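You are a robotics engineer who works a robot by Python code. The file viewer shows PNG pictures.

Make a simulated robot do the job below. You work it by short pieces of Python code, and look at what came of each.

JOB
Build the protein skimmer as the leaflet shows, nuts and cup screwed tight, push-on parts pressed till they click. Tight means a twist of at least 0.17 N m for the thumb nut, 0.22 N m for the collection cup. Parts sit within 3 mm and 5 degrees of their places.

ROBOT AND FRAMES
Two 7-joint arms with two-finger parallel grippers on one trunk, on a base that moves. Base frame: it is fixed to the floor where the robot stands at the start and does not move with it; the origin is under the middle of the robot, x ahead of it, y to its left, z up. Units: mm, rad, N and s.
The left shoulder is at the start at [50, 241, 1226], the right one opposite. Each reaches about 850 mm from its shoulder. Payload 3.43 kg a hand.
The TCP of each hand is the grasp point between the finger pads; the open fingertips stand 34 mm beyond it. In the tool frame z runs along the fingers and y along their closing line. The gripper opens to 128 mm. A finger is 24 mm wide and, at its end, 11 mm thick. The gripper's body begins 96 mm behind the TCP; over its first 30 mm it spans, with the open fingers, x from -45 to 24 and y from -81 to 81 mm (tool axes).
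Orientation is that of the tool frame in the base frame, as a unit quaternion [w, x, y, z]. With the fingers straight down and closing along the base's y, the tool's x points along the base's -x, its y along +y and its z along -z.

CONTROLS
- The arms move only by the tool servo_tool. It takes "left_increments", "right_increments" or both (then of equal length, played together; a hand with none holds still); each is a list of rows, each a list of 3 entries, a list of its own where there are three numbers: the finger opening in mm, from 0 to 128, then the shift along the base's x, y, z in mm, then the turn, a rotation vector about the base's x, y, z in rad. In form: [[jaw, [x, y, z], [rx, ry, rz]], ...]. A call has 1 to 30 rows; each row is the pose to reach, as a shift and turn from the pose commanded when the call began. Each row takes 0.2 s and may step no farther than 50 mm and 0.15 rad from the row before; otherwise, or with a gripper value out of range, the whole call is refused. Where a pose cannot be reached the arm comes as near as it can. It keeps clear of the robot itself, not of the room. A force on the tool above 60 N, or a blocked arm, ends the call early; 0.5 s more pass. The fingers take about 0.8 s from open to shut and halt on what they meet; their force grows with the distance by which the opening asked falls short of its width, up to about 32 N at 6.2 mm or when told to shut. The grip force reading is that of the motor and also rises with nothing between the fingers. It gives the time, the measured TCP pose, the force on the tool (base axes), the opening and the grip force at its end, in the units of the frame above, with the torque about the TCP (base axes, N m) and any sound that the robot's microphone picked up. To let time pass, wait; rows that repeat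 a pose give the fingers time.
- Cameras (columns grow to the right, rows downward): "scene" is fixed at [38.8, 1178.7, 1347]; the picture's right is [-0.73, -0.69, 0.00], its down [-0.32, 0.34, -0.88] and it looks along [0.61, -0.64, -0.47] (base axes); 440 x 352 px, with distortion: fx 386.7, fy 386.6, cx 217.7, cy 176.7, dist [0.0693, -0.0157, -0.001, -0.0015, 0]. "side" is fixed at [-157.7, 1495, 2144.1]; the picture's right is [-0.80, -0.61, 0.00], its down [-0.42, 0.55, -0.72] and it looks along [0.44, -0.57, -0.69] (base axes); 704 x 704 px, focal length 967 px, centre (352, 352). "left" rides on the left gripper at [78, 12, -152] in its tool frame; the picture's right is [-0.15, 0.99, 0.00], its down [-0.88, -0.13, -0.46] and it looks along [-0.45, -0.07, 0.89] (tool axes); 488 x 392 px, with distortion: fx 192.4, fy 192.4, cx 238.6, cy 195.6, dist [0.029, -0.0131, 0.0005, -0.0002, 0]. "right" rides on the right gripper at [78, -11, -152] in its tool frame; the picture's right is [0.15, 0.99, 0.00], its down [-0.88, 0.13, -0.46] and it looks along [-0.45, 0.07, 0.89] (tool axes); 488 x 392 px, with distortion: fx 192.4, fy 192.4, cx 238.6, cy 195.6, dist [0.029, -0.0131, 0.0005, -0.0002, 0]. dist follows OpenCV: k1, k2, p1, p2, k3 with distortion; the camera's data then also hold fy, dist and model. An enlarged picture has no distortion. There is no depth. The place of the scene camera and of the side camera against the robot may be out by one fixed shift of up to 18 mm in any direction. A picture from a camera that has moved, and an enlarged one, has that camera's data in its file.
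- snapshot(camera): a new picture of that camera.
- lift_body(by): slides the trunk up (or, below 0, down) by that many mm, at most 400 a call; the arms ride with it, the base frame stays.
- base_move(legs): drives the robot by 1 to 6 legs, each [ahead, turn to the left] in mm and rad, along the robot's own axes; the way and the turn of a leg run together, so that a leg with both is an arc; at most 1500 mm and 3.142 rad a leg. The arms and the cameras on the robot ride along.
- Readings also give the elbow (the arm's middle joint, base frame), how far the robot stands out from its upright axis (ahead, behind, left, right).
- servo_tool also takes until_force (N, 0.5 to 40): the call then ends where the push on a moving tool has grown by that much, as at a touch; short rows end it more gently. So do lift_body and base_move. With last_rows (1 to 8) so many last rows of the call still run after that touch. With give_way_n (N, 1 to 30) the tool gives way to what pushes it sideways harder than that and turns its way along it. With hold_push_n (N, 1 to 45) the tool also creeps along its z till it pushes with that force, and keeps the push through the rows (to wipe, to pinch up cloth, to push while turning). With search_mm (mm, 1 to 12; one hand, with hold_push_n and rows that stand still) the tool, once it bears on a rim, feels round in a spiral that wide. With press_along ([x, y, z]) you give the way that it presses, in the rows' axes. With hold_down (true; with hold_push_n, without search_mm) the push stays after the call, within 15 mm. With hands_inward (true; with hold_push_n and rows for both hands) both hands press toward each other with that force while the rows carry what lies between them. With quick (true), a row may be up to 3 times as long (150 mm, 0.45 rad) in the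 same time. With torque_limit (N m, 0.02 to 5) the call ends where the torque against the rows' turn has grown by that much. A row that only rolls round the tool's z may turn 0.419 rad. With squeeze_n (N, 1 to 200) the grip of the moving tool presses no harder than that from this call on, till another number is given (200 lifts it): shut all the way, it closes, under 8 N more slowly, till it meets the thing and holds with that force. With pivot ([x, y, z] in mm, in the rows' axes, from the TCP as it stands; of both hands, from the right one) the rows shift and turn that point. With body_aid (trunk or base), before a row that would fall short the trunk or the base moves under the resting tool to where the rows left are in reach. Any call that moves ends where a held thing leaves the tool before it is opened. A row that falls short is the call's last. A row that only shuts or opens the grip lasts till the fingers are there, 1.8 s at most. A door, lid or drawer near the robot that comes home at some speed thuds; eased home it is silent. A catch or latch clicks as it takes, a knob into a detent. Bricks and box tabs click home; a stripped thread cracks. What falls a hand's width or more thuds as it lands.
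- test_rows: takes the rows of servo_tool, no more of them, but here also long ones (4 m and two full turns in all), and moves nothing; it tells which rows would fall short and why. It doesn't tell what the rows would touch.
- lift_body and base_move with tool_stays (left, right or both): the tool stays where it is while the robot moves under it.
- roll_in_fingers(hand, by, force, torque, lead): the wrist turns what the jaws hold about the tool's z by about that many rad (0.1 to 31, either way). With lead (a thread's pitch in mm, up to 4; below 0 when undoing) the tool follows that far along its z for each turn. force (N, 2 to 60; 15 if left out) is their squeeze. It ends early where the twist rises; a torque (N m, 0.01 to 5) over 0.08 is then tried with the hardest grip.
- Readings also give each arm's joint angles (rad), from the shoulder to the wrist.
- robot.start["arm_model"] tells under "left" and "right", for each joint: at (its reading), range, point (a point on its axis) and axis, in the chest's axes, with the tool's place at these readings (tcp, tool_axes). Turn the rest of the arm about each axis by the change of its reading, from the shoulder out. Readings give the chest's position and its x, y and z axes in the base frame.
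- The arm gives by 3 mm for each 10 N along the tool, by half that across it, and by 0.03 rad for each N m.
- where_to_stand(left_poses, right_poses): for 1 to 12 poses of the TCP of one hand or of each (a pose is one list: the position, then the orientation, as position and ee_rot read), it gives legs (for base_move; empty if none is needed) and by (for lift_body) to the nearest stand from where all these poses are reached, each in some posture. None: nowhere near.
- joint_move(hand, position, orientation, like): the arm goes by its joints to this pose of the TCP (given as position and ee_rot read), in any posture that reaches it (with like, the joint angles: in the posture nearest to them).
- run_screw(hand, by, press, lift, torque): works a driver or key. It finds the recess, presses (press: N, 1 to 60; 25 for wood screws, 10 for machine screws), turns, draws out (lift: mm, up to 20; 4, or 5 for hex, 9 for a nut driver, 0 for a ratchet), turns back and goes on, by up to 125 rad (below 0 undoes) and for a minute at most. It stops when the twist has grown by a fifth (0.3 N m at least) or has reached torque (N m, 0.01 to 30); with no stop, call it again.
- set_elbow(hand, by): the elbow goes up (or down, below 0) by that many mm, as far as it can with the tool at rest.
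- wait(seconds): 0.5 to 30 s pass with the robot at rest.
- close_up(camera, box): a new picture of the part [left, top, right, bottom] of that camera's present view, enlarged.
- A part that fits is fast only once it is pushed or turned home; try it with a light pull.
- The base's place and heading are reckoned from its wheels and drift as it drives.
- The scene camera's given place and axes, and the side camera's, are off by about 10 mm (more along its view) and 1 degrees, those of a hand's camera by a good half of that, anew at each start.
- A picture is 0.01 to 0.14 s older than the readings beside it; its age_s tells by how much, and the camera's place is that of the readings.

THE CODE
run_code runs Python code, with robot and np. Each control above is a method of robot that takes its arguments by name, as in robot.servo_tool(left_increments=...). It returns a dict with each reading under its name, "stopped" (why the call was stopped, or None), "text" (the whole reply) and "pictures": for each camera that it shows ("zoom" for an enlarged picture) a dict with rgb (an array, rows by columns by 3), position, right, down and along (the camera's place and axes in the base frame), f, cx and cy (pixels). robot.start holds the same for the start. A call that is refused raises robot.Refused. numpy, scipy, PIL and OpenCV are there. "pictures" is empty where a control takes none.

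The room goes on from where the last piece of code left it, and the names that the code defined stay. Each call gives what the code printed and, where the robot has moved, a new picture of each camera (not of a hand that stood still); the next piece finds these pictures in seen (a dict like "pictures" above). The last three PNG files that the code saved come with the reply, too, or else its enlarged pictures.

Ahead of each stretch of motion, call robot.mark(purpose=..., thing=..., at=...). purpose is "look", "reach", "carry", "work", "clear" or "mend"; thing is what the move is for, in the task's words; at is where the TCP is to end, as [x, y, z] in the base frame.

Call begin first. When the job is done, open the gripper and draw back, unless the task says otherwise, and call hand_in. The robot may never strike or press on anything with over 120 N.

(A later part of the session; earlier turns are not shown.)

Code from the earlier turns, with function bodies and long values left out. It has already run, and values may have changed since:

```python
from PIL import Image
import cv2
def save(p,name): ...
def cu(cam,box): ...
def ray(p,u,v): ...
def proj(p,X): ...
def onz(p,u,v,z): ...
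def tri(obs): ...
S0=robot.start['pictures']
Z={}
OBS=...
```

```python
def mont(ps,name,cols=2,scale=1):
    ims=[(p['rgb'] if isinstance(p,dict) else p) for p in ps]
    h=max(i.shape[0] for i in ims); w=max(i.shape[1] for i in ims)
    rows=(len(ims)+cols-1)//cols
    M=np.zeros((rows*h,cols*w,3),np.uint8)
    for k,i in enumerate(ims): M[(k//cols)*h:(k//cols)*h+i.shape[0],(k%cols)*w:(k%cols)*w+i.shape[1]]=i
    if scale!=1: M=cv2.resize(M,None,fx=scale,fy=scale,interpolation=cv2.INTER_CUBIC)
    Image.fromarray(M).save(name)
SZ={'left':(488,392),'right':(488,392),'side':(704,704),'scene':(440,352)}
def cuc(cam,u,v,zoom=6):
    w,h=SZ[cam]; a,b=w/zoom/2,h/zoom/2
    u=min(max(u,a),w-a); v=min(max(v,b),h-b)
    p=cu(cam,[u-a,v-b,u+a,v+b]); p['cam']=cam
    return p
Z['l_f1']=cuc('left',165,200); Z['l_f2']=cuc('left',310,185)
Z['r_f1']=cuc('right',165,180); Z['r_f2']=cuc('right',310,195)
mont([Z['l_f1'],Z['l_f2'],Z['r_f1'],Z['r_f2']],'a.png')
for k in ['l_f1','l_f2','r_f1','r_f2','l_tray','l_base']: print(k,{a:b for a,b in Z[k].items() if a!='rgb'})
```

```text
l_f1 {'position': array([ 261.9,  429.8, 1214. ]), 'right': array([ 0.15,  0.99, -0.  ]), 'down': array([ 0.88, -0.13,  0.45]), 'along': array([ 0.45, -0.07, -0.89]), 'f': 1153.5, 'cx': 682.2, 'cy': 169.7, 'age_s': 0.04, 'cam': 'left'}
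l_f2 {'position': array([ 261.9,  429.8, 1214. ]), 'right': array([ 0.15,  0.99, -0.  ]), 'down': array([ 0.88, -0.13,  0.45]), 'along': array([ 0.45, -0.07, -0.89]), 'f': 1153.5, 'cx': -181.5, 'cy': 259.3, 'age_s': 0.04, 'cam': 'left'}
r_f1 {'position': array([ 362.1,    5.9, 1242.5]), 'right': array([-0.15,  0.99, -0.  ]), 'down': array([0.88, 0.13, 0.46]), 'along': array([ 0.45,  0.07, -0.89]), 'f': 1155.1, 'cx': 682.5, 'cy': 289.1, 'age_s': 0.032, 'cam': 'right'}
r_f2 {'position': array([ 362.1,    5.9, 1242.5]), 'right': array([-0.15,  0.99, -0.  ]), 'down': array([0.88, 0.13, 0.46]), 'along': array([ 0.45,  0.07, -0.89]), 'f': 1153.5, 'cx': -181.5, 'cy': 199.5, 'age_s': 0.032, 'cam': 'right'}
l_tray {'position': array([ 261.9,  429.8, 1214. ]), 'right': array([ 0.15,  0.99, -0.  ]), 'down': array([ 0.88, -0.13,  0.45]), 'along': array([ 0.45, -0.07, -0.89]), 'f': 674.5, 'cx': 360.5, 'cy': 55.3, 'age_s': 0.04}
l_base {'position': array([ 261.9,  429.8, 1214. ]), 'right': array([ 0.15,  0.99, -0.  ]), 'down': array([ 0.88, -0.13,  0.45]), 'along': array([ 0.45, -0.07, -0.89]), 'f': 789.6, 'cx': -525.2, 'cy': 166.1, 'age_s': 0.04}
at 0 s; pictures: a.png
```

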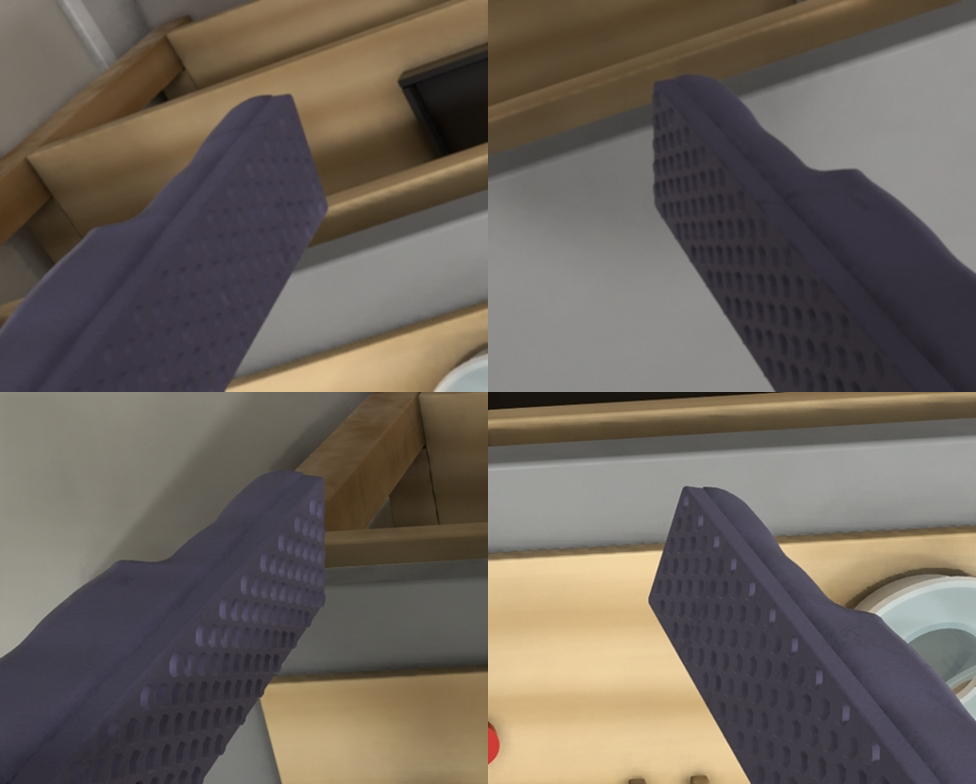

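```python
from scipy.spatial.transform import Rotation as Rot
from scipy.optimize import least_squares
def Rq(q): return Rot.from_quat([q[1],q[2],q[3],q[0]]).as_matrix()
def qR(R):
    q=Rot.from_matrix(R).as_quat(); return [float(q[3]),float(q[0]),float(q[1]),float(q[2])]
def Rv(v): return Rot.from_rotvec(v).as_matrix()
def vR(R): return Rot.from_matrix(R).as_rotvec()
AM=robot.start['arm_model']
def fk(hand,q,chest=None,axes=None):
    m=AM[hand]; R=np.eye(3); t=np.zeros(3)
    for i in range(7):
        a=np.array(m['axis'][i]); a=a/np.linalg.norm(a); p=np.array(m['point'][i])
        Ri=Rv(a*(q[i]-m['at'][i])); ti=p-Ri@p
        t=R@ti+t; R=R@Ri
    P=R@np.array(m['tcp'])+t; RR=R@np.array(m['tool_axes']).T
    if chest is not None:
        A=np.array(axes).T; P=A@P+np.array(chest); RR=A@RR
    return P,RR
def camR(p): return np.stack([p['right'],p['down'],p['along']],1)
st=robot.start
for h in ['left','right']:
    R=Rq(st[h+'_ee_rot']); P=np.array(st[h+'_position'])
    print(h,R.T@(S0[h]['position']-P), np.round(R.T@camR(S0[h]),4).tolist())
for k in Z:
    Z[k]['cam']={'side':'side','scene':'scene','l':'left','r':'right'}[k.split('_')[0]]
OBS['ear3'].append(('l_tray',73,295.5))
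OBS['trayFL']=[('side_tray',435,681),('scene_tray',278,336),('l_tray',360,101.5),('r_tray2',416,54)]
OBS['trayBL']=[('side_tray',35,545),('scene_tray',25,257)]
OBS['trayBR']=[('side_tray',330,166),('scene_tray',221,127)]
OBS['plFL']=[('side_base',410,606),('scene_base',211,324),('l_base',479,50)]
OBS['plFR']=[('side_base',661,202),('scene_base',419,117.5),('l_base',62,168)]
OBS['plBL']=[('side_base',28,438),('scene_base',17,205),('l_base',426,300)]
OBS['plBR']=[('side_base',304,60.5),('scene_base',243,40)]
OBS['pipetop']=[('side_tray',371.5,34),('scene_tray',248,27.5)]
OBS['bodytop']=[('side_tray',460,159),('scene_tray',300,59)]
TOOL=[('left',[12,-64,34],[('l_f1',291,95),('side_lf',492,368),('scene_lf',238,271)]),
('left',[-12,-64,34],[('l_f1',327,208),('side_lf',420,336),('scene_lf',202,262)]),
('left',[12,64,34],[('l_f2',655-488,81)]),
('left',[-12,64,34],[('l_f2',655-488,204)]),
('right',[12,-64,34],[('r_f1',323,477-392),('side_rf',427,465),('scene_lf',322,91)]),
('right',[-12,-64,34],[('r_f1',325,602-392),('side_rf',361,442),('scene_lf',296,87)]),
('right',[12,64,34],[('r_f2',685-488,486-392)]),
('right',[-12,64,34],[('r_f2',648-488,601-392)])]
cams=['side','scene','left','right']
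def corr(p,c):
    q=dict(p); R=Rv(c[3:])@camR(p); q['position']=np.array(p['position'])+c[:3]; q['right'],q['down'],q['along']=R.T; return q
names=list(OBS)
X0=np.array([tri([(Z[a],u,v) for a,u,v in OBS[k]])[0] for k in names])
def res(x):
    C={c:x[6*i:6*i+6] for i,c in enumerate(cams)}; X=dict(zip(names,x[30:].reshape(-1,3)))
    dT={'left':x[24:27],'right':x[27:30]}
    r=[]; P={k:corr(Z[k],C[Z[k]['cam']]) for k in Z}
    for k in names:
        for a,u,v in OBS[k]: r+=list((proj(P[a],X[k])-[u,v])/1.2)
    for h,t,o in TOOL:
        W=np.array(st[h+'_position'])+dT[h]+Rq(st[h+'_ee_rot'])@t
        for a,u,v in o: r+=list((proj(P[a],W)-[u,v])/3)
    for c in cams:
        s=(15,0.017) if c in('side','scene') else (5,0.01)
        r+=list(C[c][:3]/s[0])+list(C[c][3:]/s[1])
    r+=list(x[24:30]/1.0)
    for g in [['studA','studB','studC'],['ear1','ear2','ear3'],['nut1','nut2','nut3'],['trayFL','trayBL','trayBR'],['plFL','plFR','plBL','plBR']]:
        z=np.array([X[k][2] for k in g]); r+=list((z-z.mean())/0.3)
    return np.array(r)
sol=least_squares(res,np.r_[np.zeros(30),X0.ravel()],x_scale='jac',loss='soft_l1')
x=sol.x; print(sol.cost)
C0={c:x[6*i:6*i+6] for i,c in enumerate(cams)}
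for c in cams: print(c,C0[c][:3],np.degrees(C0[c][3:]))
cov=np.linalg.inv(sol.jac.T@sol.jac); sd=np.sqrt(np.diag(cov))
PT=dict(zip(names,x[30:].reshape(-1,3)))
for i,k in enumerate(names): print(k,PT[k],sd[30+3*i:33+3*i],[np.round(proj(corr(Z[a],C0[Z[a]['cam']]),PT[k])-[u,v],1).tolist() for a,u,v in OBS[k]])
for h,t,o in TOOL:
    W=np.array(st[h+'_position'])+x[24:30].reshape(2,3)[0 if h=='left' else 1]+Rq(st[h+'_ee_rot'])@t
    print(h,t,[np.round(proj(corr(Z[a],C0[Z[a]['cam']]),W)-[u,v],1).tolist() for a,u,v in o])
```

```text
left [  78.     10.8  -150.54] [[-0.1452, -0.8802, -0.4519], [0.9894, -0.1293, -0.0661], [-0.0002, -0.4567, 0.8897]]
right [  78.1    -9.89 -154.62] [[0.1469, -0.8801, -0.4514], [0.9892, 0.1323, 0.0636], [0.0037, -0.4559, 0.89]]
13.962274692603739
side [14.79 -2.42  0.95] [ 0.32 -0.28  0.42]
scene [ 2.28 -0.14  3.41] [-0.78  0.17 -0.  ]
left [-2.9   4.64  0.56] [-0.07  0.03 -0.03]
right [-0.64 -3.25  0.21] [ 0.41 -0.34 -0.28]
studA [572.41 967.42 809.37] [2.77 3.73 2.81] [[0.2, 0.5], [0.3, 0.3], [-0.1, 1.2]]
studB [657.8  872.32 809.3 ] [2.95 3.28 2.81] [[0.3, -0.0], [0.1, 0.7], [0.3, 1.1]]
studC [533.26 845.95 809.33] [2.39 2.99 2.78] [[0.0, 0.1], [0.4, 0.2], [0.1, 0.5]]
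sock [609.07 791.23 819.43] [2.58 2.78 2.73] [[-0.1, -0.2], [0.0, 0.1], [0.0, -0.3]]
pumptop [690.9  -66.07 848.85] [2.6  2.47 2.62] [[-0.1, 0.0], [0.4, 0.3], [0.0, 0.5]]
ear1 [786.66  99.74 795.62] [3.04 2.24 2.64] [[0.3, -0.0], [-0.5, 0.1]]
ear2 [701.12   5.27 795.61] [2.6  2.25 2.64] [[-0.2, -0.2], [0.1, 0.0], [0.1, -0.3]]
ear3 [662.23 126.73 795.61] [2.31 1.86 2.61] [[-0.1, -0.2], [-0.2, -0.3], [0.0, -0.8], [0.2, -0.3]]
nut1 [796.24 385.53 813.14] [3.11 2.1  2.66] [[-0.2, 0.1], [0.4, -0.2]]
nut2 [844.77 237.86 813.13] [3.33 2.26 2.67] [[0.0, 0.1], [-0.0, -0.2]]
nut3 [716.15 273.24 813.16] [2.57 1.87 2.64] [[-0.3, 0.4], [0.9, 0.1], [-0.3, 1.1]]
diff [807.   311.03 823.36] [3.41 2.65 3.1 ] [[-0.1, 0.0], [0.1, -0.0]]
cap [837.33 183.42 816.31] [3.63 3.01 3.26] [[-0.0, 0.0], [0.0, -0.0]]
ring [864.5   97.76 793.8 ] [3.9  3.42 3.52] [[0.2, -0.0], [-0.3, 0.0]]
lid [686.79 366.22 816.07] [2.7  2.39 2.91] [[-0.2, 0.0], [0.3, -0.0]]
cup [582.96 314.13 870.01] [2.05 2.23 2.53] [[0.0, 0.0], [-0.0, -0.0]]
trayFL [511.95 395.66 787.94] [1.91 1.63 2.74] [[-0.1, 0.3], [-0.9, -0.5], [-0.7, -0.1], [0.2, -0.3]]
trayBL [840.46 463.62 787.93] [3.87 2.77 2.77] [[0.2, -0.0], [-0.4, -0.0]]
trayBR [952.78 -84.1  787.93] [4.57 4.24 2.77] [[0.2, 0.0], [-0.4, -0.1]]
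plFL [479.38 965.32 793.03] [2.53 3.64 2.87] [[-0.4, 0.0], [-0.2, -1.8], [-0.1, -2.8]]
plFR [524.76 750.85 793.04] [2.23 2.52 2.85] [[0.5, -0.1], [-0.1, 0.8], [0.2, 0.8]]
plBL [ 657.94 1003.68  793.09] [3.2  4.04 2.9 ] [[-0.3, -0.2], [-0.3, -0.3], [-0.3, -1.9]]
plBR [703.12 788.34 793.06] [3.14 3.04 2.88] [[0.3, -0.3], [-0.8, 0.5]]
pipetop [885.88 -43.29 975.09] [4.82 5.58 3.97] [[0.0, -0.0], [-0.0, -0.0]]
bodytop [716.8   76.29 985.83] [3.54 4.57 3.42] [[0.2, 0.0], [-0.4, -0.0]]
left [12, -64, 34] [[-0.8, -3.6], [0.7, 0.6], [-0.3, -0.2]]
left [-12, -64, 34] [[2.2, 2.1], [-0.5, -1.7], [0.3, -0.9]]
left [12, 64, 34] [[-0.8, -2.5]]
left [-12, 64, 34] [[0.5, 3.8]]
right [12, -64, 34] [[1.6, -2.8], [-0.4, 1.1], [0.8, 0.8]]
right [-12, -64, 34] [[-0.4, 1.8], [0.3, -1.0], [-0.4, -0.2]]
right [12, 64, 34] [[-0.3, -1.6]]
right [-12, 64, 34] [[-1.1, 2.5]]
at 0 s; pictures: none, as the robot has not moved
```

```python
def CP(k): return corr(Z[k],C0[Z[k]['cam']])
sd0=corr(S0['side'],C0['side']); sc0=corr(S0['scene'],C0['scene'])
print('table corners', onz(sd0,305,681,782), onz(sd0,310,166,782), onz(sd0,0,492,782), onz(sd0,480,372,782))
print('leg foot', onz(sd0,508,460,0),'wall base',onz(sd0,514,449,0),onz(sd0,664,501,0))
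print('wheel hub', onz(CP('side_rob'),598,607,100), 'front',onz(CP('side_rob'),492,560,100))
lz=dict(sd0); lz.update(f=2779.0,cx=745.7,cy=566.1)
for a,b in [((78,343),(78,99)),((423,11),(173,71)),((621,346),(209,150)),((329,702),(128,198))]:
    print('leaf',tri([(lz,*a),(sc0,*b)]))
# ortho map of the table from the side camera
def ortho(p,x0,x1,y0,y1,z,s=1):
    ys=np.arange(y1,y0,-1/s); xs=np.arange(x1,x0,-1/s)
    XX,YY=np.meshgrid(xs,ys,indexing='ij')
    uv=proj(p,np.stack([XX.ravel(),YY.ravel(),np.full(XX.size,z)],1)).reshape(XX.shape+(2,)).astype(np.float32)
    return cv2.remap(p['rgb'],uv[...,0],uv[...,1],cv2.INTER_CUBIC)
mont([ortho(sd0,-300,1400,-600,1400,782,0.5)],'a.png',1)
Z['side_cab']=cu('side',[0,400,304,704]); save(Z['side_cab'],'b.png');Z['side_cab']['cam']='side'
Z['r_all']=cu('right',[0,0,488,392]); Z['r_all']['cam']='right'
mont([ortho(corr(S0['left'],C0['left']),-600,900,-900,1700,0,0.35),ortho(corr(S0['right'],C0['right']),-600,900,-900,1700,0,0.35)],'c.png',1)
```

```text
table corners [349.74 986.91 782.  ] [1228.43  -91.06  782.  ] [1006.14 1041.4   782.  ] [491.41 273.04 782.  ]
leg foot [ 601.75 -174.14    0.  ] wall base [ 609.29 -219.96    0.  ] [ 186.29 -308.52    0.  ]
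wheel hub [-23.65 210.87 100.  ] front [ 73.38 226.64 100.  ]
leaf (array([1012.9 ,  689.74, 1045.97]), [np.float64(0.5497605186730486), np.float64(0.5497605186728853)])
leaf (array([1094.11,  285.56, 1047.82]), [np.float64(0.9285104486379949), np.float64(0.9285104486384206)])
leaf (array([957.57, 244.9 , 778.54]), [np.float64(1.4681871803570459), np.float64(1.4681871803568678)])
leaf (array([866.35, 661.91, 788.83]), [np.float64(1.909439446677098), np.float64(1.909439446677171)])
at 0 s; pictures: a.png, b.png, c.png
```

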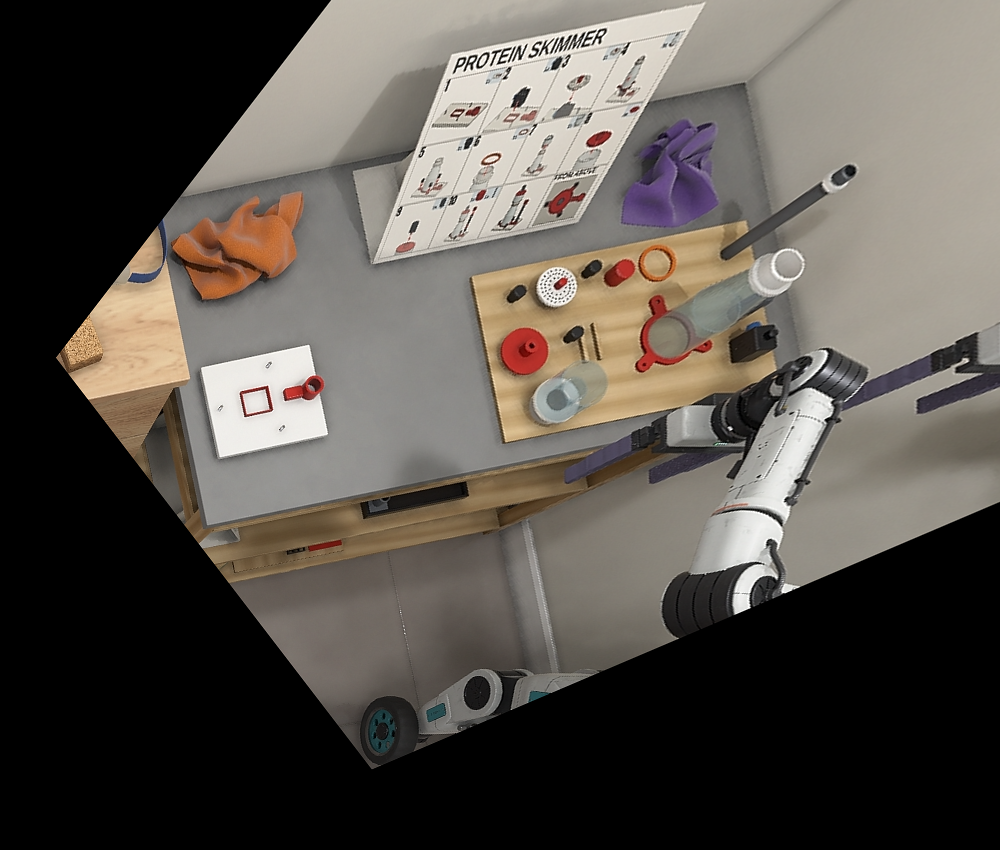

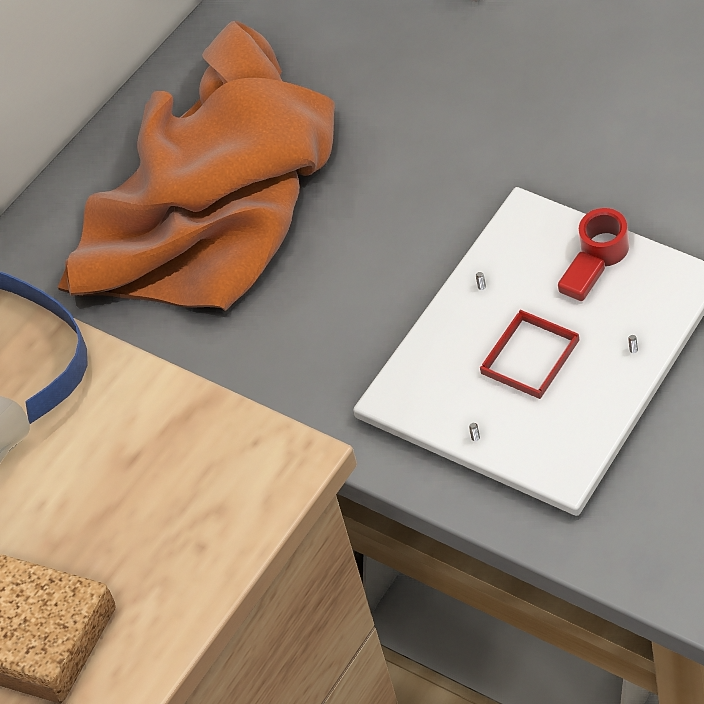

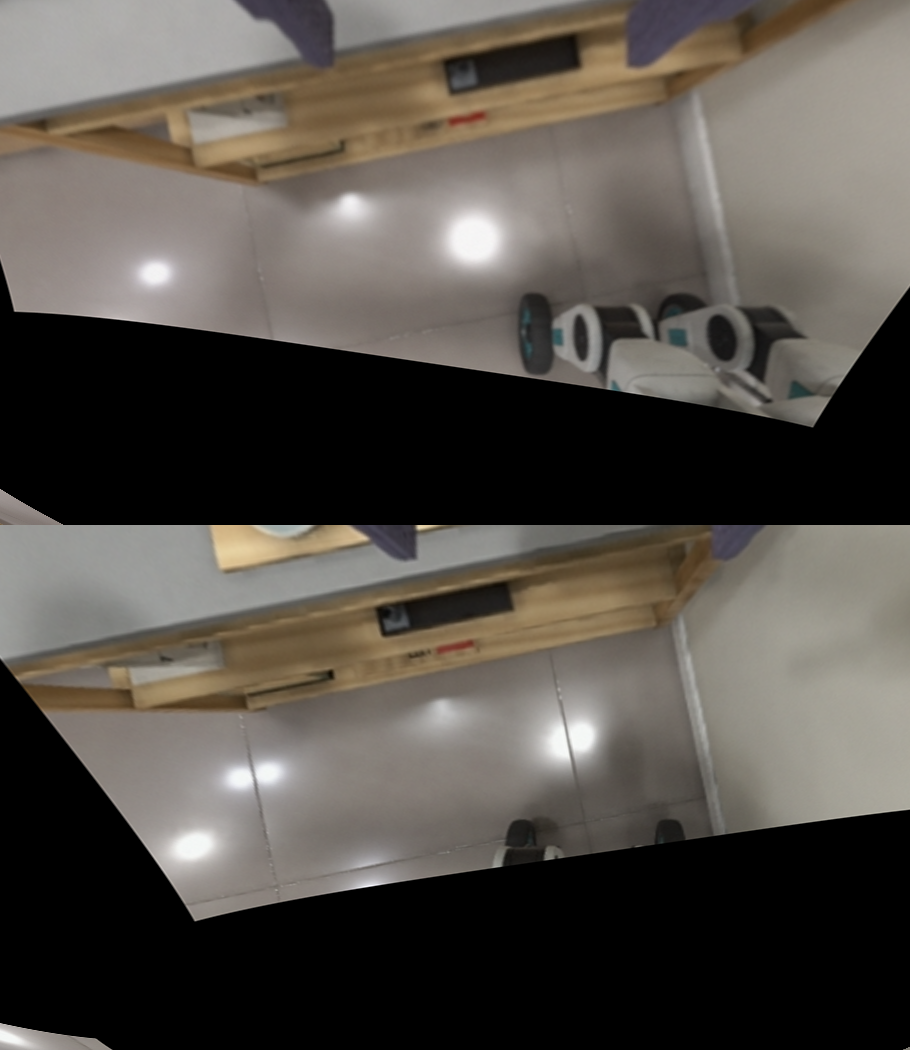

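```python
import pickle
cen={'pump':[691,-66,820],'sil':[755,-75,820],'pipeT':[886,-43,960],'pipeB':[886,-43,800],'bodyT':[717,77,975],'bodyB':[717,77,795],'ring':[864,98,792],'cap':[837,183,803],'nut1':[796,385,800],'nut2':[845,238,800],'nut3':[716,273,800],'diff':[807,311,805],'lid':[687,366,800],'cup':[583,314,830],'frame':[588,895,797],'sock':[609,791,805],'studA':[572,967,800],'studB':[658,872,800],'studC':[533,846,800],'lgrip':[340,419,1200],'rgrip':[430,16,1220]}
for k,c in cen.items():
    for cam,p0 in (('side',sd0),('scene',sc0)):
        u,v=proj(p0,c); Z[cam+'_0'+k]=cuc(cam,u,v,6 if 'grip' not in k else 3.5)
def circ(c,r,z,n=90):
    a=np.linspace(0,2*np.pi,n); return np.stack([c[0]+r*np.cos(a),c[1]+r*np.sin(a),np.full(n,z)],1)
def over(p,curves,scale=1,crop=None,col=(0,255,0),dots=True):
    im=cv2.resize(p['rgb'],None,fx=scale,fy=scale,interpolation=cv2.INTER_CUBIC).copy()
    for c in curves:
        uv=(np.atleast_2d(proj(p,c))+0.5)*scale-0.5
        if dots:
            for q in uv:
                if abs(q).max()<1e4: cv2.circle(im,(int(round(q[0]*16)),int(round(q[1]*16))),12,col,-1,cv2.LINE_AA,4)
        else: cv2.polylines(im,[np.round(uv*16).astype(np.int32)],False,col,1,cv2.LINE_AA,4)
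    if crop is not None:
        X,h=crop; u,v=(proj(p,X)*scale).astype(int); im=cv2.copyMakeBorder(im,h,h,h,h,cv2.BORDER_CONSTANT)[v:v+2*h,u:u+2*h]
    return im
mont([Z['side_0bodyT'],Z['side_0pipeT'],cv2.resize(Z['scene_0bodyT']['rgb'],None,fx=1.6,fy=1.6),cv2.resize(Z['scene_0sil']['rgb'],None,fx=1.6,fy=1.6)],'a.png')
mont([Z['side_0lgrip'],Z['side_0rgrip'],cv2.resize(Z['scene_0lgrip']['rgb'],None,fx=1.6,fy=1.6),Z['side_0sil']],'b.png')
```

```text
at 0 s; pictures: a.png, b.png
```

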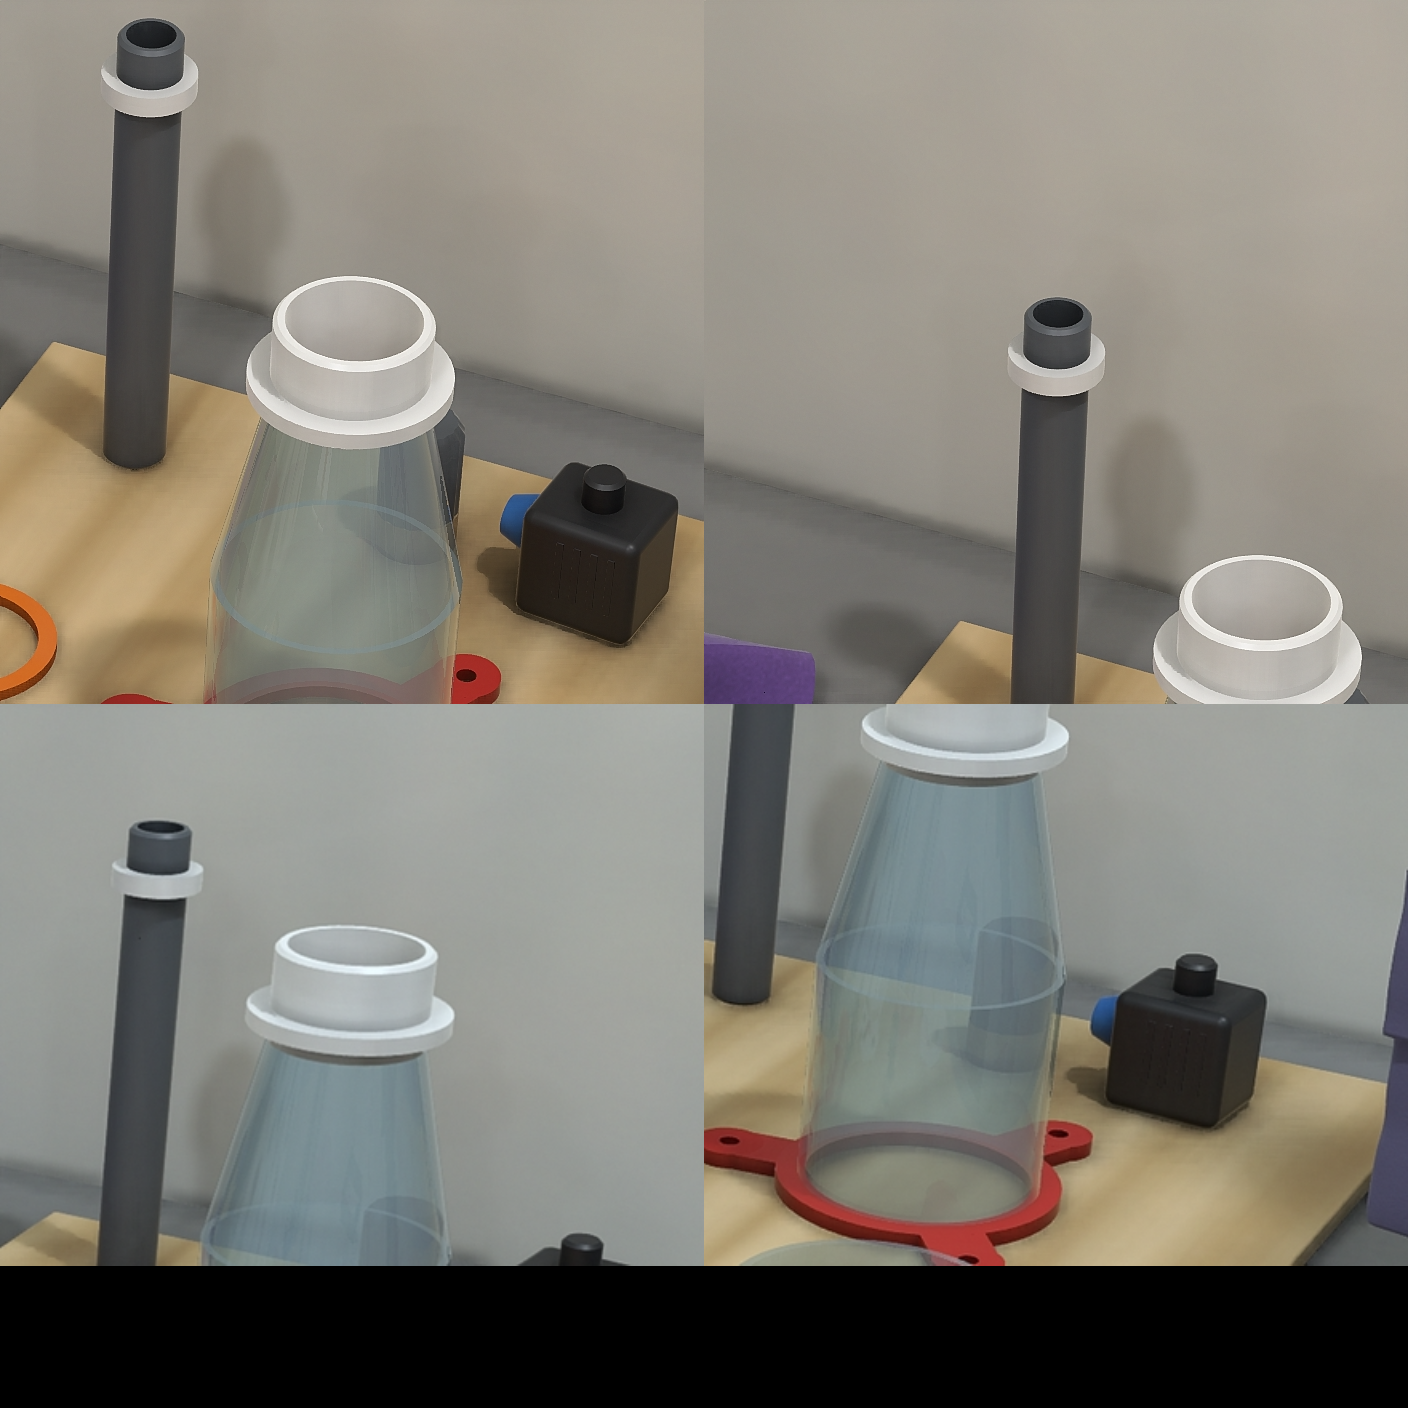

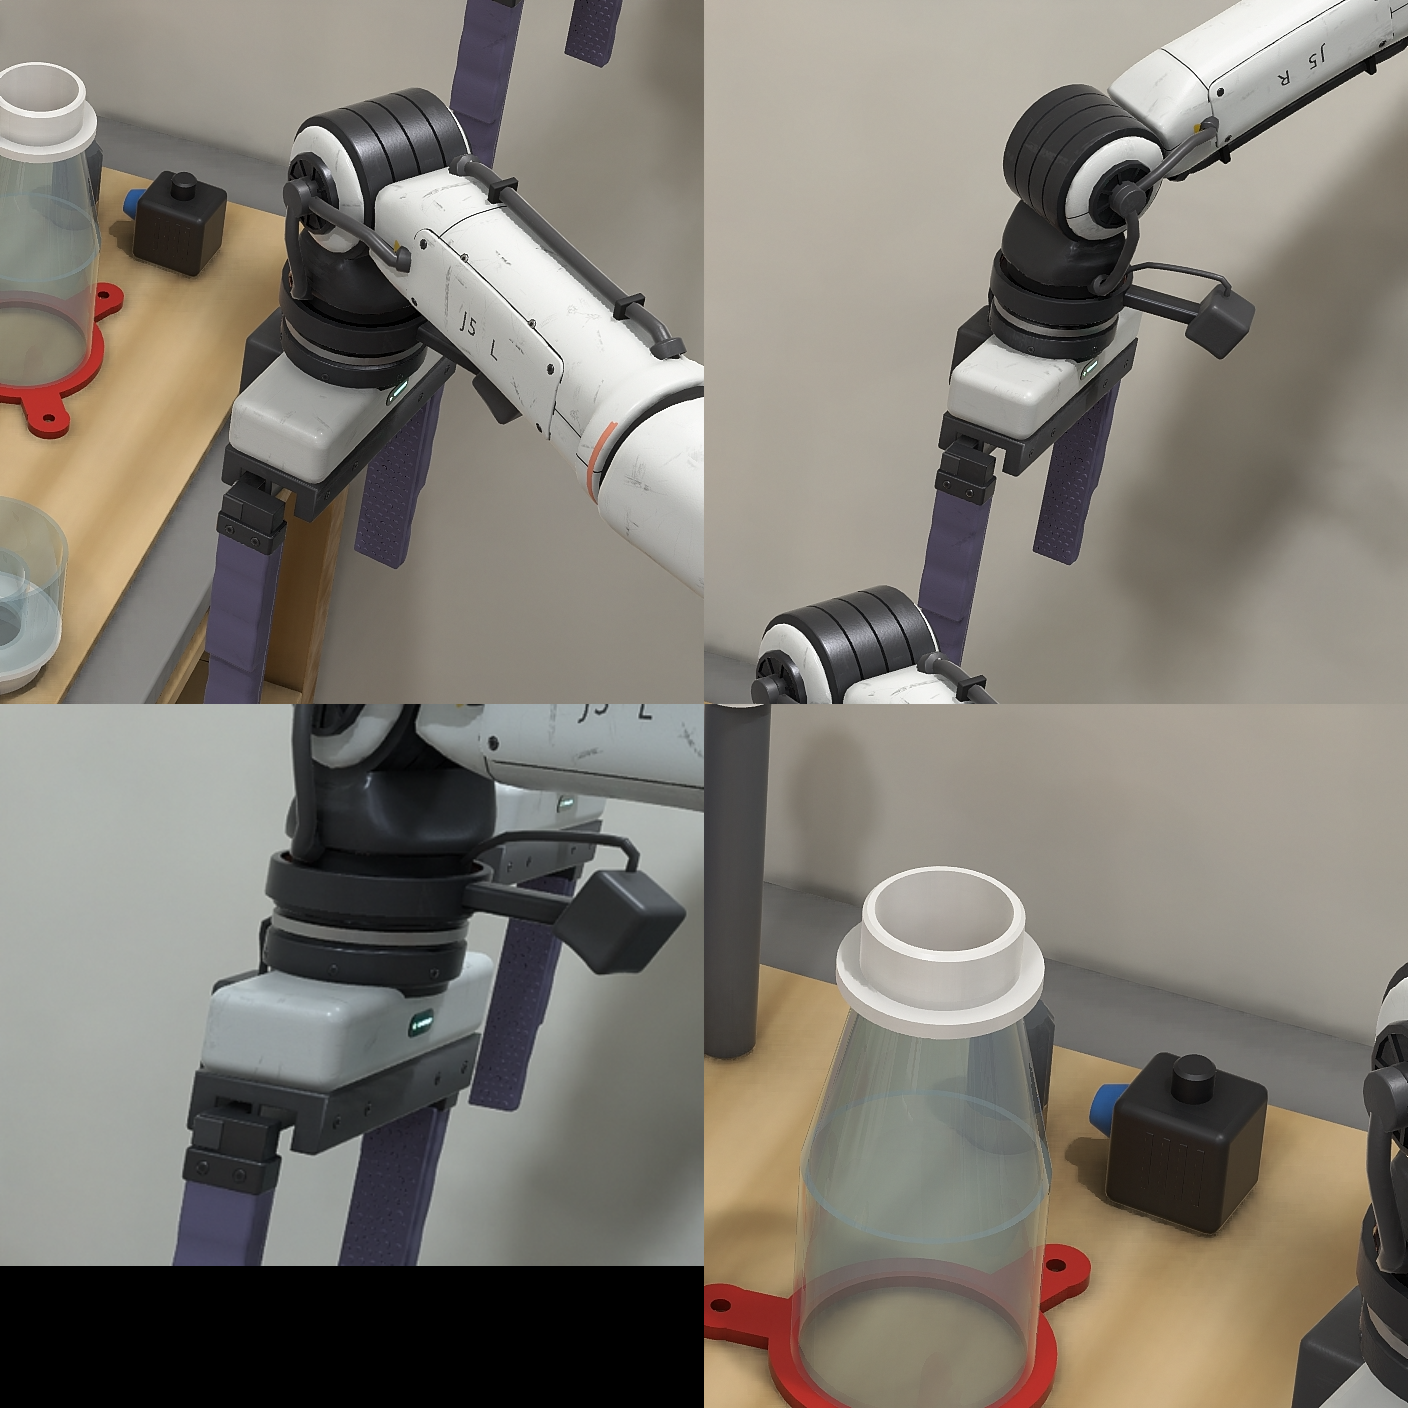

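```python
def sil(p,c,u,v):
    o,d=ray(p,u,v); t=((np.array(c[:2])-o[:2])@d[:2])/(d[:2]@d[:2]); X=o+t*d
    return round(float(np.linalg.norm(X[:2]-c[:2])),1), round(float(X[2]),1)
def front(p,c,r,u,v):
    o,d=ray(p,u,v); a=d[:2]@d[:2]; b=2*(o[:2]-c[:2])@d[:2]; cc=(o[:2]-c[:2])@(o[:2]-c[:2])-r*r
    t=(-b-np.sqrt(b*b-4*a*cc))/2/a; return round(float((o+t*d)[2]),1)
p=CP('side_0bodyT'); c=PT['bodytop']
print('neck',sil(p,c,272,319),sil(p,c,436,327),'collar',sil(p,c,246,371),sil(p,c,455,381),'collar z',front(p,c,35,348,436),front(p,c,35,348,449),'neck base',front(p,c,27,349,420),'knee',sil(p,c,210,575),sil(p,c,463,583),'cone top',sil(p,c,261,418),sil(p,c,434,425))
c=PT['pipetop'];print('pipe',sil(p,c,117,38),sil(p,c,185,42),'collar',sil(p,c,101,72),sil(p,c,198,76),front(p,c,17.5,149,100),front(p,c,17.5,149,117),'bottom',front(p,c,12,134,468),sil(p,c,104,448),sil(p,c,165,452))
p=CP('side_t2')
c=PT['nut1'];print('nut',sil(p,c,78,578),sil(p,c,149,580),'low',sil(p,c,90,622),sil(p,c,139,622),front(p,c,12,114,624),front(p,c,8.5,114,641))
c=PT['diff'];print('diff',sil(p,c,199,432),sil(p,c,244,432),'disc',sil(p,c,116,457),sil(p,c,328,457),front(p,c,8,222,471),front(p,c,37,222,527),front(p,c,37,222,537))
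c=PT['cap'];print('cap',sil(p,c,319,235),sil(p,c,420,235),sil(p,c,322,285),sil(p,c,416,285),front(p,c,17.5,369,314))
c=PT['ring'];print('ring',sil(p,c,354,135),sil(p,c,539,135),sil(p,c,373,134),sil(p,c,521,134),front(p,c,35,447,191),front(p,c,35,447,200))
p=CP('side_t3')
c=PT['lid'];print('lid',sil(p,c,126,378),sil(p,c,203,378),'hole',sil(p,c,150,378),sil(p,c,180,378),'disc',sil(p,c,31,412),sil(p,c,298,412),front(p,c,12.5,164,436),front(p,c,45,164,505),front(p,c,45,164,513))
c=PT['cup'];print('cup',sil(p,c,380,300),sil(p,c,645,308),'floor',sil(p,c,375,425),sil(p,c,634,432),front(p,c,42,503,519),front(p,c,42,503,528))
p=CP('scene_t3');print('cup low',sil(p,c,255,257),sil(p,c,394,264),front(p,c,35,324,293))
p=CP('scene_t2');c=PT['diff'];print('diff under',front(p,c,22,165,230)); c=PT['nut1']; print(front(p,c,12,86,257),front(p,c,8.5,86,274))
p=CP('side_base');c=PT['sock'];print('sock',sil(p,c,410,130),sil(p,c,493,130),sil(p,c,422,130),sil(p,c,481,130),front(p,c,18,458,194))
for z in (801,802):
  print('frame',[onz(p,u,v,z) for u,v in [(311,268),(412,310),(346,408),(243,365)]])
print(tri([(p,346,408),(CP('scene_base'),206,201)]),tri([(p,346,419),(CP('scene_base'),206,211)]))
p=CP('side_t1')
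print('pump bottom',[onz(p,u,v,788) for u,v in [(458,434),(568,467),(610,411)]])
print('pump top',[onz(p,u,v,836) for u,v in [(465,340),(577,373),(620,318),(510,285)]])
p=CP('r_tray'); print('pump top',[onz(p,u,v,836) for u,v in [(97,203),(157,203),(159,255),(101,255)]])
print('sil',tri([(CP('scene_t1'),241,122),(CP('side_t1'),370,252)]))
E=np.array([PT[k] for k in('ear1','ear2','ear3')]); S=np.array([PT[k] for k in('studA','studB','studC')])
for A in (E,S):
    m=A.mean(0); print(m,np.linalg.norm(A-m,axis=1),np.degrees(np.arctan2((A-m)[:,1],(A-m)[:,0])))
```

```text
neck (28.7, 986.7) (27.3, 987.3) collar (36.5, 964.6) (35.4, 965.7) collar z 964.7 959.3 neck base 965.6 knee (45.1, 875.9) (44.5, 879.4) cone top (30.4, 945.0) (29.5, 946.5)
pipe (12.7, 974.4) (12.4, 973.6) collar (18.1, 959.7) (17.8, 959.3) 959.4 952.1 bottom 788.3 (11.8, 788.6) (12.1, 787.7)
nut (12.4, 812.5) (12.2, 810.3) low (8.8, 791.4) (8.3, 790.5) 801.2 789.8
diff (7.9, 821.7) (8.0, 821.4) disc (37.6, 811.5) (37.8, 809.6) 810.2 809.6 804.9
cap (18.8, 813.6) (18.6, 813.8) (17.7, 789.6) (17.3, 789.8) 790.1
ring (35.9, 793.8) (35.0, 795.0) (28.6, 794.2) (28.1, 795.2) 794.5 790.1
lid (13.3, 815.4) (12.9, 815.8) hole (5.1, 815.4) (5.1, 815.6) disc (45.7, 800.2) (45.5, 801.6) 800.1 799.3 795.5
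cup (43.7, 868.7) (43.6, 873.0) floor (43.4, 811.2) (43.6, 816.2) 811.1 806.8
cup low (34.2, 785.9) (35.4, 790.4) 788.5
diff under 792.9
801.6 789.5
sock (17.9, 823.6) (17.9, 815.8) (12.7, 822.3) (12.7, 816.7) 797.1
frame [array([618.36, 873.41, 801.  ]), array([569.49, 863.1 , 801.  ]), array([558.64, 915.99, 801.  ]), array([607.35, 926.74, 801.  ])]
frame [array([617.79, 873.87, 802.  ]), array([568.96, 863.57, 802.  ]), array([558.11, 916.42, 802.  ]), array([606.79, 927.16, 802.  ])]
(array([556.8 , 917.26, 804.55]), [np.float64(0.2346142925085479), np.float64(0.23461429250883553)]) (array([558.33, 917.29, 794.59]), [np.float64(0.0915758656090998), np.float64(0.0915758656089426)])
pump bottom [array([711.82, -45.83, 788.  ]), array([667.15, -53.97, 788.  ]), array([672.66, -93.64, 788.  ])]
pump top [array([710.69, -41.91, 836.  ]), array([665.96, -50.02, 836.  ]), array([671.06, -89.32, 836.  ]), array([715.73, -81.87, 836.  ])]
pump top [array([670.83, -87.79, 836.  ]), array([665.14, -47.18, 836.  ]), array([710.31, -43.28, 836.  ]), array([716.02, -84.2 , 836.  ])]
sil (array([766.48, -59.08, 842.54]), [np.float64(0.8553085546715592), np.float64(0.8553085546718415)])
[716.67  77.25 795.61] [73.52 73.64 73.57] [  17.81 -102.19  137.73]
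[587.83 895.23 809.33] [73.82 73.63 73.52] [ 102.05  -18.13 -137.91]
at 0 s; pictures: none, as the robot has not moved
```

```python
TH=np.radians(11.8)
def Rz(a): return Rv([0,0,a])
def W2T(X): return Rz(-TH)@np.array(X,float)
def T2W(X): return Rz(TH)@np.array(X,float)
RD=np.diag([-1.,1,-1])
def Rtool(yaw,tilt=0):
    # yaw (deg): heading of the hand (camera sits behind); tilt>0: fingers point ahead, wrist leans back toward the camera side
    return Rz(np.radians(yaw))@Rv([0,-np.radians(tilt),0])@RD
def ony(p,u,v,y):
    o,d=ray(p,u,v); return o+d*(y-o[1])/d[1]
print('knee',tri([(CP('side_rob'),612,330),(CP('l_rob'),307,84)]),'hub',tri([(CP('side_rob'),598,607),(CP('l_rob'),368,79)]))
print('edge',[W2T(onz(sd0,u,v,782)) for u,v in [(305,681),(400,506),(470,388)]])
def test_from(stand,poses):
    c=T2W([stand[0],stand[1],0]); Rb=Rz(TH+np.radians(stand[2]))
    P0=np.array(st['right_position']); R0=Rq(st['right_ee_rot']); rows=[]
    for P,R in poses:
        rows.append([60,(Rb.T@(np.array(P)-c)-P0).tolist(),vR(Rb.T@R@R0.T).tolist()])
    return robot.test_rows(right_increments=rows)
r=test_from((266,410,50),[([750,500,1080],Rtool(35)),([691,-66,1060],Rtool(7)),([691,-66,850],Rtool(7)),([691,-66,1070],Rtool(7)),([750,500,1070],Rtool(55)),([588,895,950],Rtool(102)),([588,895,850],Rtool(102))])
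print(r['text'])
```

```text
knee (array([ 53.83, 182.65, 434.4 ]), [np.float64(0.1701783676537993), np.float64(0.17017836765389147)]) hub (array([-22.23, 218.73, 109.45]), [np.float64(2.604872003226945), np.float64(2.6048720032270887)])
edge [array([544.17, 894.53, 782.  ]), array([546.98, 535.92, 782.  ]), array([539.  , 216.56, 782.  ])]
right hand would fall short: row 2, 3, 4, 5, 6, 7 (row 2: joint 2, 7 at its end (1 is at the shoulder); short by 257.0 mm and 0.227 rad; another posture of the arm reaches the last pose; with body_aid the robot looks for a place from which the rows are in reach)
at 0 s; pictures: scene, side
```

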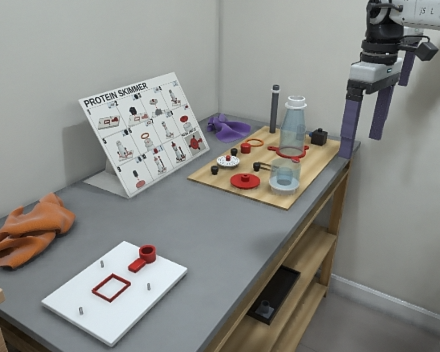

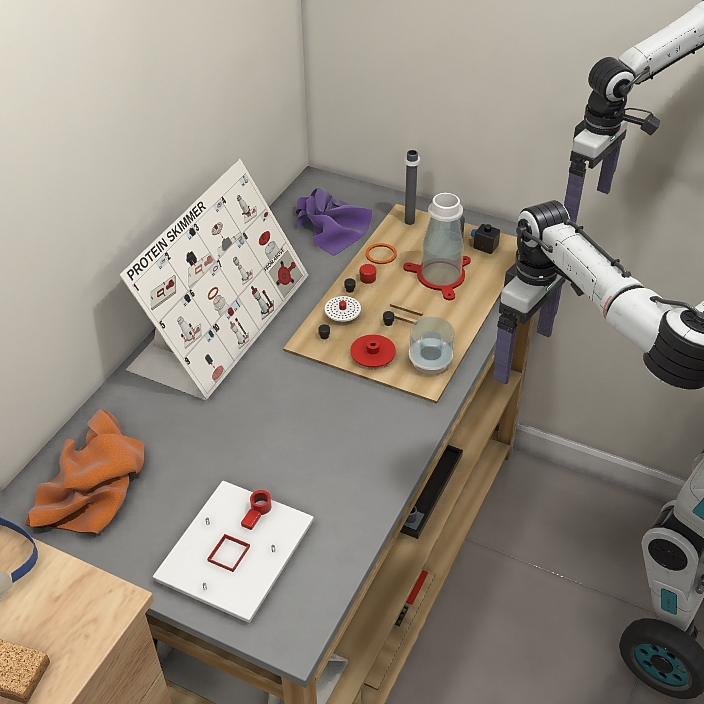

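```python
def rod(a,t):
    K=np.array([[0,-a[2],a[1]],[a[2],0,-a[0]],[-a[1],a[0],0]]); return np.eye(3)+np.sin(t)*K+(1-np.cos(t))*K@K
MM={h:(np.array([np.array(a)/np.linalg.norm(a) for a in AM[h]['axis']]),np.array(AM[h]['point']),np.array(AM[h]['at']),np.array(AM[h]['range'])) for h in AM}
def fkj(h,q):
    ax,pt,at,rg=MM[h]; R=np.eye(3); t=np.zeros(3); A=[];Pp=[]
    for i in range(7):
        A.append(R@ax[i]); Pp.append(R@pt[i]+t)
        Ri=rod(ax[i],q[i]-at[i]); t=R@(pt[i]-Ri@pt[i])+t; R=R@Ri
    P=R@np.array(AM[h]['tcp'])+t; A=np.array(A); Pp=np.array(Pp)
    return P,R@np.array(AM[h]['tool_axes']).T,np.vstack([np.cross(A,P-Pp).T/300,A.T]),Pp
def ik(h,P,R,q0,it=60):
    q=np.array(q0,float); rg=MM[h][3]
    for _ in range(it):
        p,r,J,Pp=fkj(h,q); e=np.r_[(P-p)/300,vR(R@r.T)]
        if np.linalg.norm(e)<1e-3: return q,Pp
        dq=J.T@np.linalg.solve(J@J.T+1e-3*np.eye(6),e); dq*=min(1,0.5/abs(dq).max())
        q=np.clip(q+dq,rg[:,0],rg[:,1])
    return None,None
rng=np.random.default_rng(0)
def sols(h,P,R,n=80):
    rg=MM[h][3]; out=[]
    for _ in range(n):
        q,Pp=ik(h,P,R,rng.uniform(rg[:,0],rg[:,1]))
        if q is not None: out.append((min((q-rg[:,0]).min(),(rg[:,1]-q).min()),q,Pp[3]))
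    out.sort(key=lambda a:-a[0]); keep=[]
    for o in out:
        if all(abs(o[1]-k[1]).max()>0.9 for k in keep): keep.append(o)
    return keep
def inchest(stand,P,R,zc=1227):
    c=T2W([stand[0],stand[1],zc]); Rb=Rz(TH+np.radians(stand[2])); return Rb.T@(np.array(P)-c),Rb.T@R
for nm,P,R in [('pump',[691,-66,850],Rtool(7)),('pumpup',[691,-66,1050],Rtool(7)),('mid',[750,400,1050],Rtool(50)),('plate',[588,895,850],Rtool(102))]:
    print(nm)
    for m,q,e in sols('right',*inchest((266,410,50),P,R)): print('  ',round(m,2),q,e.round())
```

```text
pump
   0.86 [2.11 1.64 1.51 1.04 1.35 1.14 1.47] [  14. -549.  -20.]
   0.75 [ 2.22  1.64  1.39  1.04 -1.78 -1.15 -1.68] [  15. -549.  -22.]
   0.28 [-0.84  0.51  1.85  1.04  0.68 -1.72 -0.8 ] [-148. -409. -171.]
   0.27 [-0.88  0.5   1.8   1.04 -2.39  1.7   2.37] [-155. -406. -164.]
   0.14 [-1.01  1.5  -1.65  1.04  1.35  1.14  1.46] [  14. -549.  -21.]
   0.11 [ 2.85  2.33 -0.64  1.04  2.73  1.8   1.79] [ -23. -475. -191.]
   0.05 [ 1.25  1.68  2.52  1.04 -1.95 -1.06 -1.65] [   2. -548.   -1.]
   0.04 [2.93 1.69 0.54 1.04 1.51 1.23 1.45] [  23. -548.  -42.]
   0.03 [ 1.55  2.54 -2.14  1.04  1.9  -1.09 -0.62] [-195. -432.   -7.]
   0.0 [1.21 1.69 2.57 1.04 1.17 1.05 1.5 ] [   1. -548.    1.]
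   0.0 [-0.24  1.46 -2.57  1.04 -1.64 -1.23 -1.69] [  23. -548.  -41.]
   0.0 [-0.24  0.86  2.57  1.04  2.62  1.77  1.74] [ -12. -484. -184.]
   0.0 [ 2.97  2.21 -0.48  1.04 -0.68 -1.72 -1.48] [   2. -496. -171.]
   0.0 [ 1.21  2.28 -2.57  1.04 -0.41  0.81  2.21] [-137. -484.   52.]
   0.0 [-0.24  1.46 -2.57  1.04  1.5   1.23  1.45] [  23. -548.  -41.]
   0.0 [ 1.62  2.57 -2.07  1.04 -1.35  1.15  2.54] [-200. -425.  -21.]
pumpup
   0.3 [ 2.51  1.51  0.51  1.15 -1.56 -1.71 -1.73] [  42. -551.   18.]
   0.26 [2.01 1.54 0.95 1.15 1.63 1.75 1.41] [  40. -552.    8.]
   0.25 [ 1.59  1.54  1.34  1.15 -1.49 -1.76 -1.73] [  39. -552.    4.]
   0.21 [ 0.58  1.53  2.31  1.15 -1.43 -1.79 -1.72] [  37. -552.   -4.]
   0.19 [ 0.53  2.38 -2.35  1.15  0.07  1.1   1.96] [ -69. -466.  178.]
   0.15 [-1.    1.61 -2.31  1.15  1.63  1.74  1.41] [  40. -552.   10.]
   0.08 [ 0.39  2.27 -2.47  1.15 -2.78 -1.13 -1.34] [ -37. -486.  170.]
   0.01 [-0.73  1.62 -2.56  1.15 -1.54 -1.72 -1.73] [  41. -551.   15.]
   0.0 [2.97 1.36 0.3  1.15 1.34 1.55 1.43] [  41. -546.   61.]
   0.0 [0.29 1.52 2.57 1.15 1.74 1.81 1.42] [  35. -551.  -10.]
mid
   0.43 [ 2.5   0.11  1.93  2.08 -2.38 -0.87 -1.49] [ 238. -294.  242.]
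   0.43 [2.39 0.07 1.87 2.08 0.89 0.96 1.55] [ 264. -282.  221.]
   0.35 [ 1.39  2.07 -1.26  2.08  1.72 -1.66  0.24] [ -77. -523.   30.]
   0.11 [ 1.47  2.06 -1.3   2.08 -1.44  1.7  -2.89] [ -76. -525.   19.]
   0.09 [1.41 0.07 1.27 2.08 1.56 1.92 1.22] [ 355. -282.  -43.]
   0.04 [-1.1   1.11  1.49  2.08 -1.59  1.96 -2.88] [ -56. -528.  -56.]
   0.04 [ 0.25  2.53 -0.9   2.08  2.37 -0.88 -0.16] [   3. -433.  240.]
   0.0 [-1.01  1.11  1.43  2.08  1.53 -2.01  0.26] [ -51. -527.  -67.]
   0.0 [ 0.18  2.57 -0.91  2.08 -0.7   0.83  2.92] [  16. -423.  249.]
   0.0 [ 1.33  0.1   1.23  2.08 -1.53 -2.01 -1.92] [ 349. -290.  -67.]
   0.0 [ 2.97  0.34  2.15  2.08 -0.06  0.68  2.36] [ 110. -361.  280.]
plate
   0.72 [ 1.42  0.32 -1.79  0.98  1.6  -1.26 -0.02] [ 346. -319.  -51.]
   0.33 [ 0.98  0.2  -0.81  0.98  0.75 -1.68 -0.2 ] [ 312. -288. -159.]
   0.13 [ 0.83 -0.27  0.19  0.98 -0.33 -1.79 -0.7 ] [ 284. -162. -188.]
   0.0 [ 1.72  0.11 -2.57  0.98 -0.76  0.92  2.95] [ 358. -264.   29.]
   0.0 [ 0.83 -0.25  0.14  0.98  2.86  1.8   2.46] [ 285. -168. -189.]
at 0 s; pictures: none, as the robot has not moved
```

```python
def test_path(stand,poses):
    # poses: (P,yaw,tilt); unwrapped yaw as rotation vector where there is no tilt
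    c=T2W([stand[0],stand[1],0]); hb=np.degrees(TH)+stand[2]; Rb=Rz(np.radians(hb))
    P0=np.array(st['right_position']); rows=[]
    for P,yaw,t in poses:
        rv=[0,0,np.radians(yaw-hb)] if t==0 else vR(Rtool(yaw-hb,t)@RD.T).tolist()
        rows.append([60,(Rb.T@(np.array(P)-c)-P0).tolist(),rv])
    return robot.test_rows(right_increments=rows)['text']
for stand in [(266,410,50),(266,420,42),(266,430,35)]:
    print(stand,test_path(stand,[([650,750,1080],0,0),([820,450,1070],-60,0),([820,150,1060],-120,0),([691,-66,1050],-173,0),([691,-66,850],-173,0),([691,-66,1070],-173,0),([820,150,1070],-150,0),([820,450,1070],-125,0),([700,750,1000],-100,0),([588,895,950],-78,0),([588,895,850],-78,0)]))
    print(stand,test_path(stand,[([650,750,1080],0,0),([780,450,1070],-60,0),([760,150,1060],-120,0),([691,-66,1050],-173,0),([691,-66,850],-173,0),([691,-66,1070],-173,0),([760,150,1070],-150,0),([780,450,1070],-125,0),([588,895,950],-78,0),([807,311,900],-160,0),([807,311,845],-160,0),([864,98,825],-170,0),([766,-59,860],-180,0),([717,77,1000],-170,0)]))
```

```text
(266, 410, 50) every row is in reach
(266, 410, 50) right hand would fall short: row 4, 5, 6, 7 (row 4: joint 2, 6 at its end (1 is at the shoulder); short by 141.0 mm and 0.576 rad; another posture of the arm reaches the last pose; with body_aid the robot looks for a place from which the rows are in reach)
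(266, 420, 42) every row is in reach
(266, 420, 42) every row is in reach
(266, 430, 35) every row is in reach
(266, 430, 35) every row is in reach
at 0 s; pictures: scene, side
```

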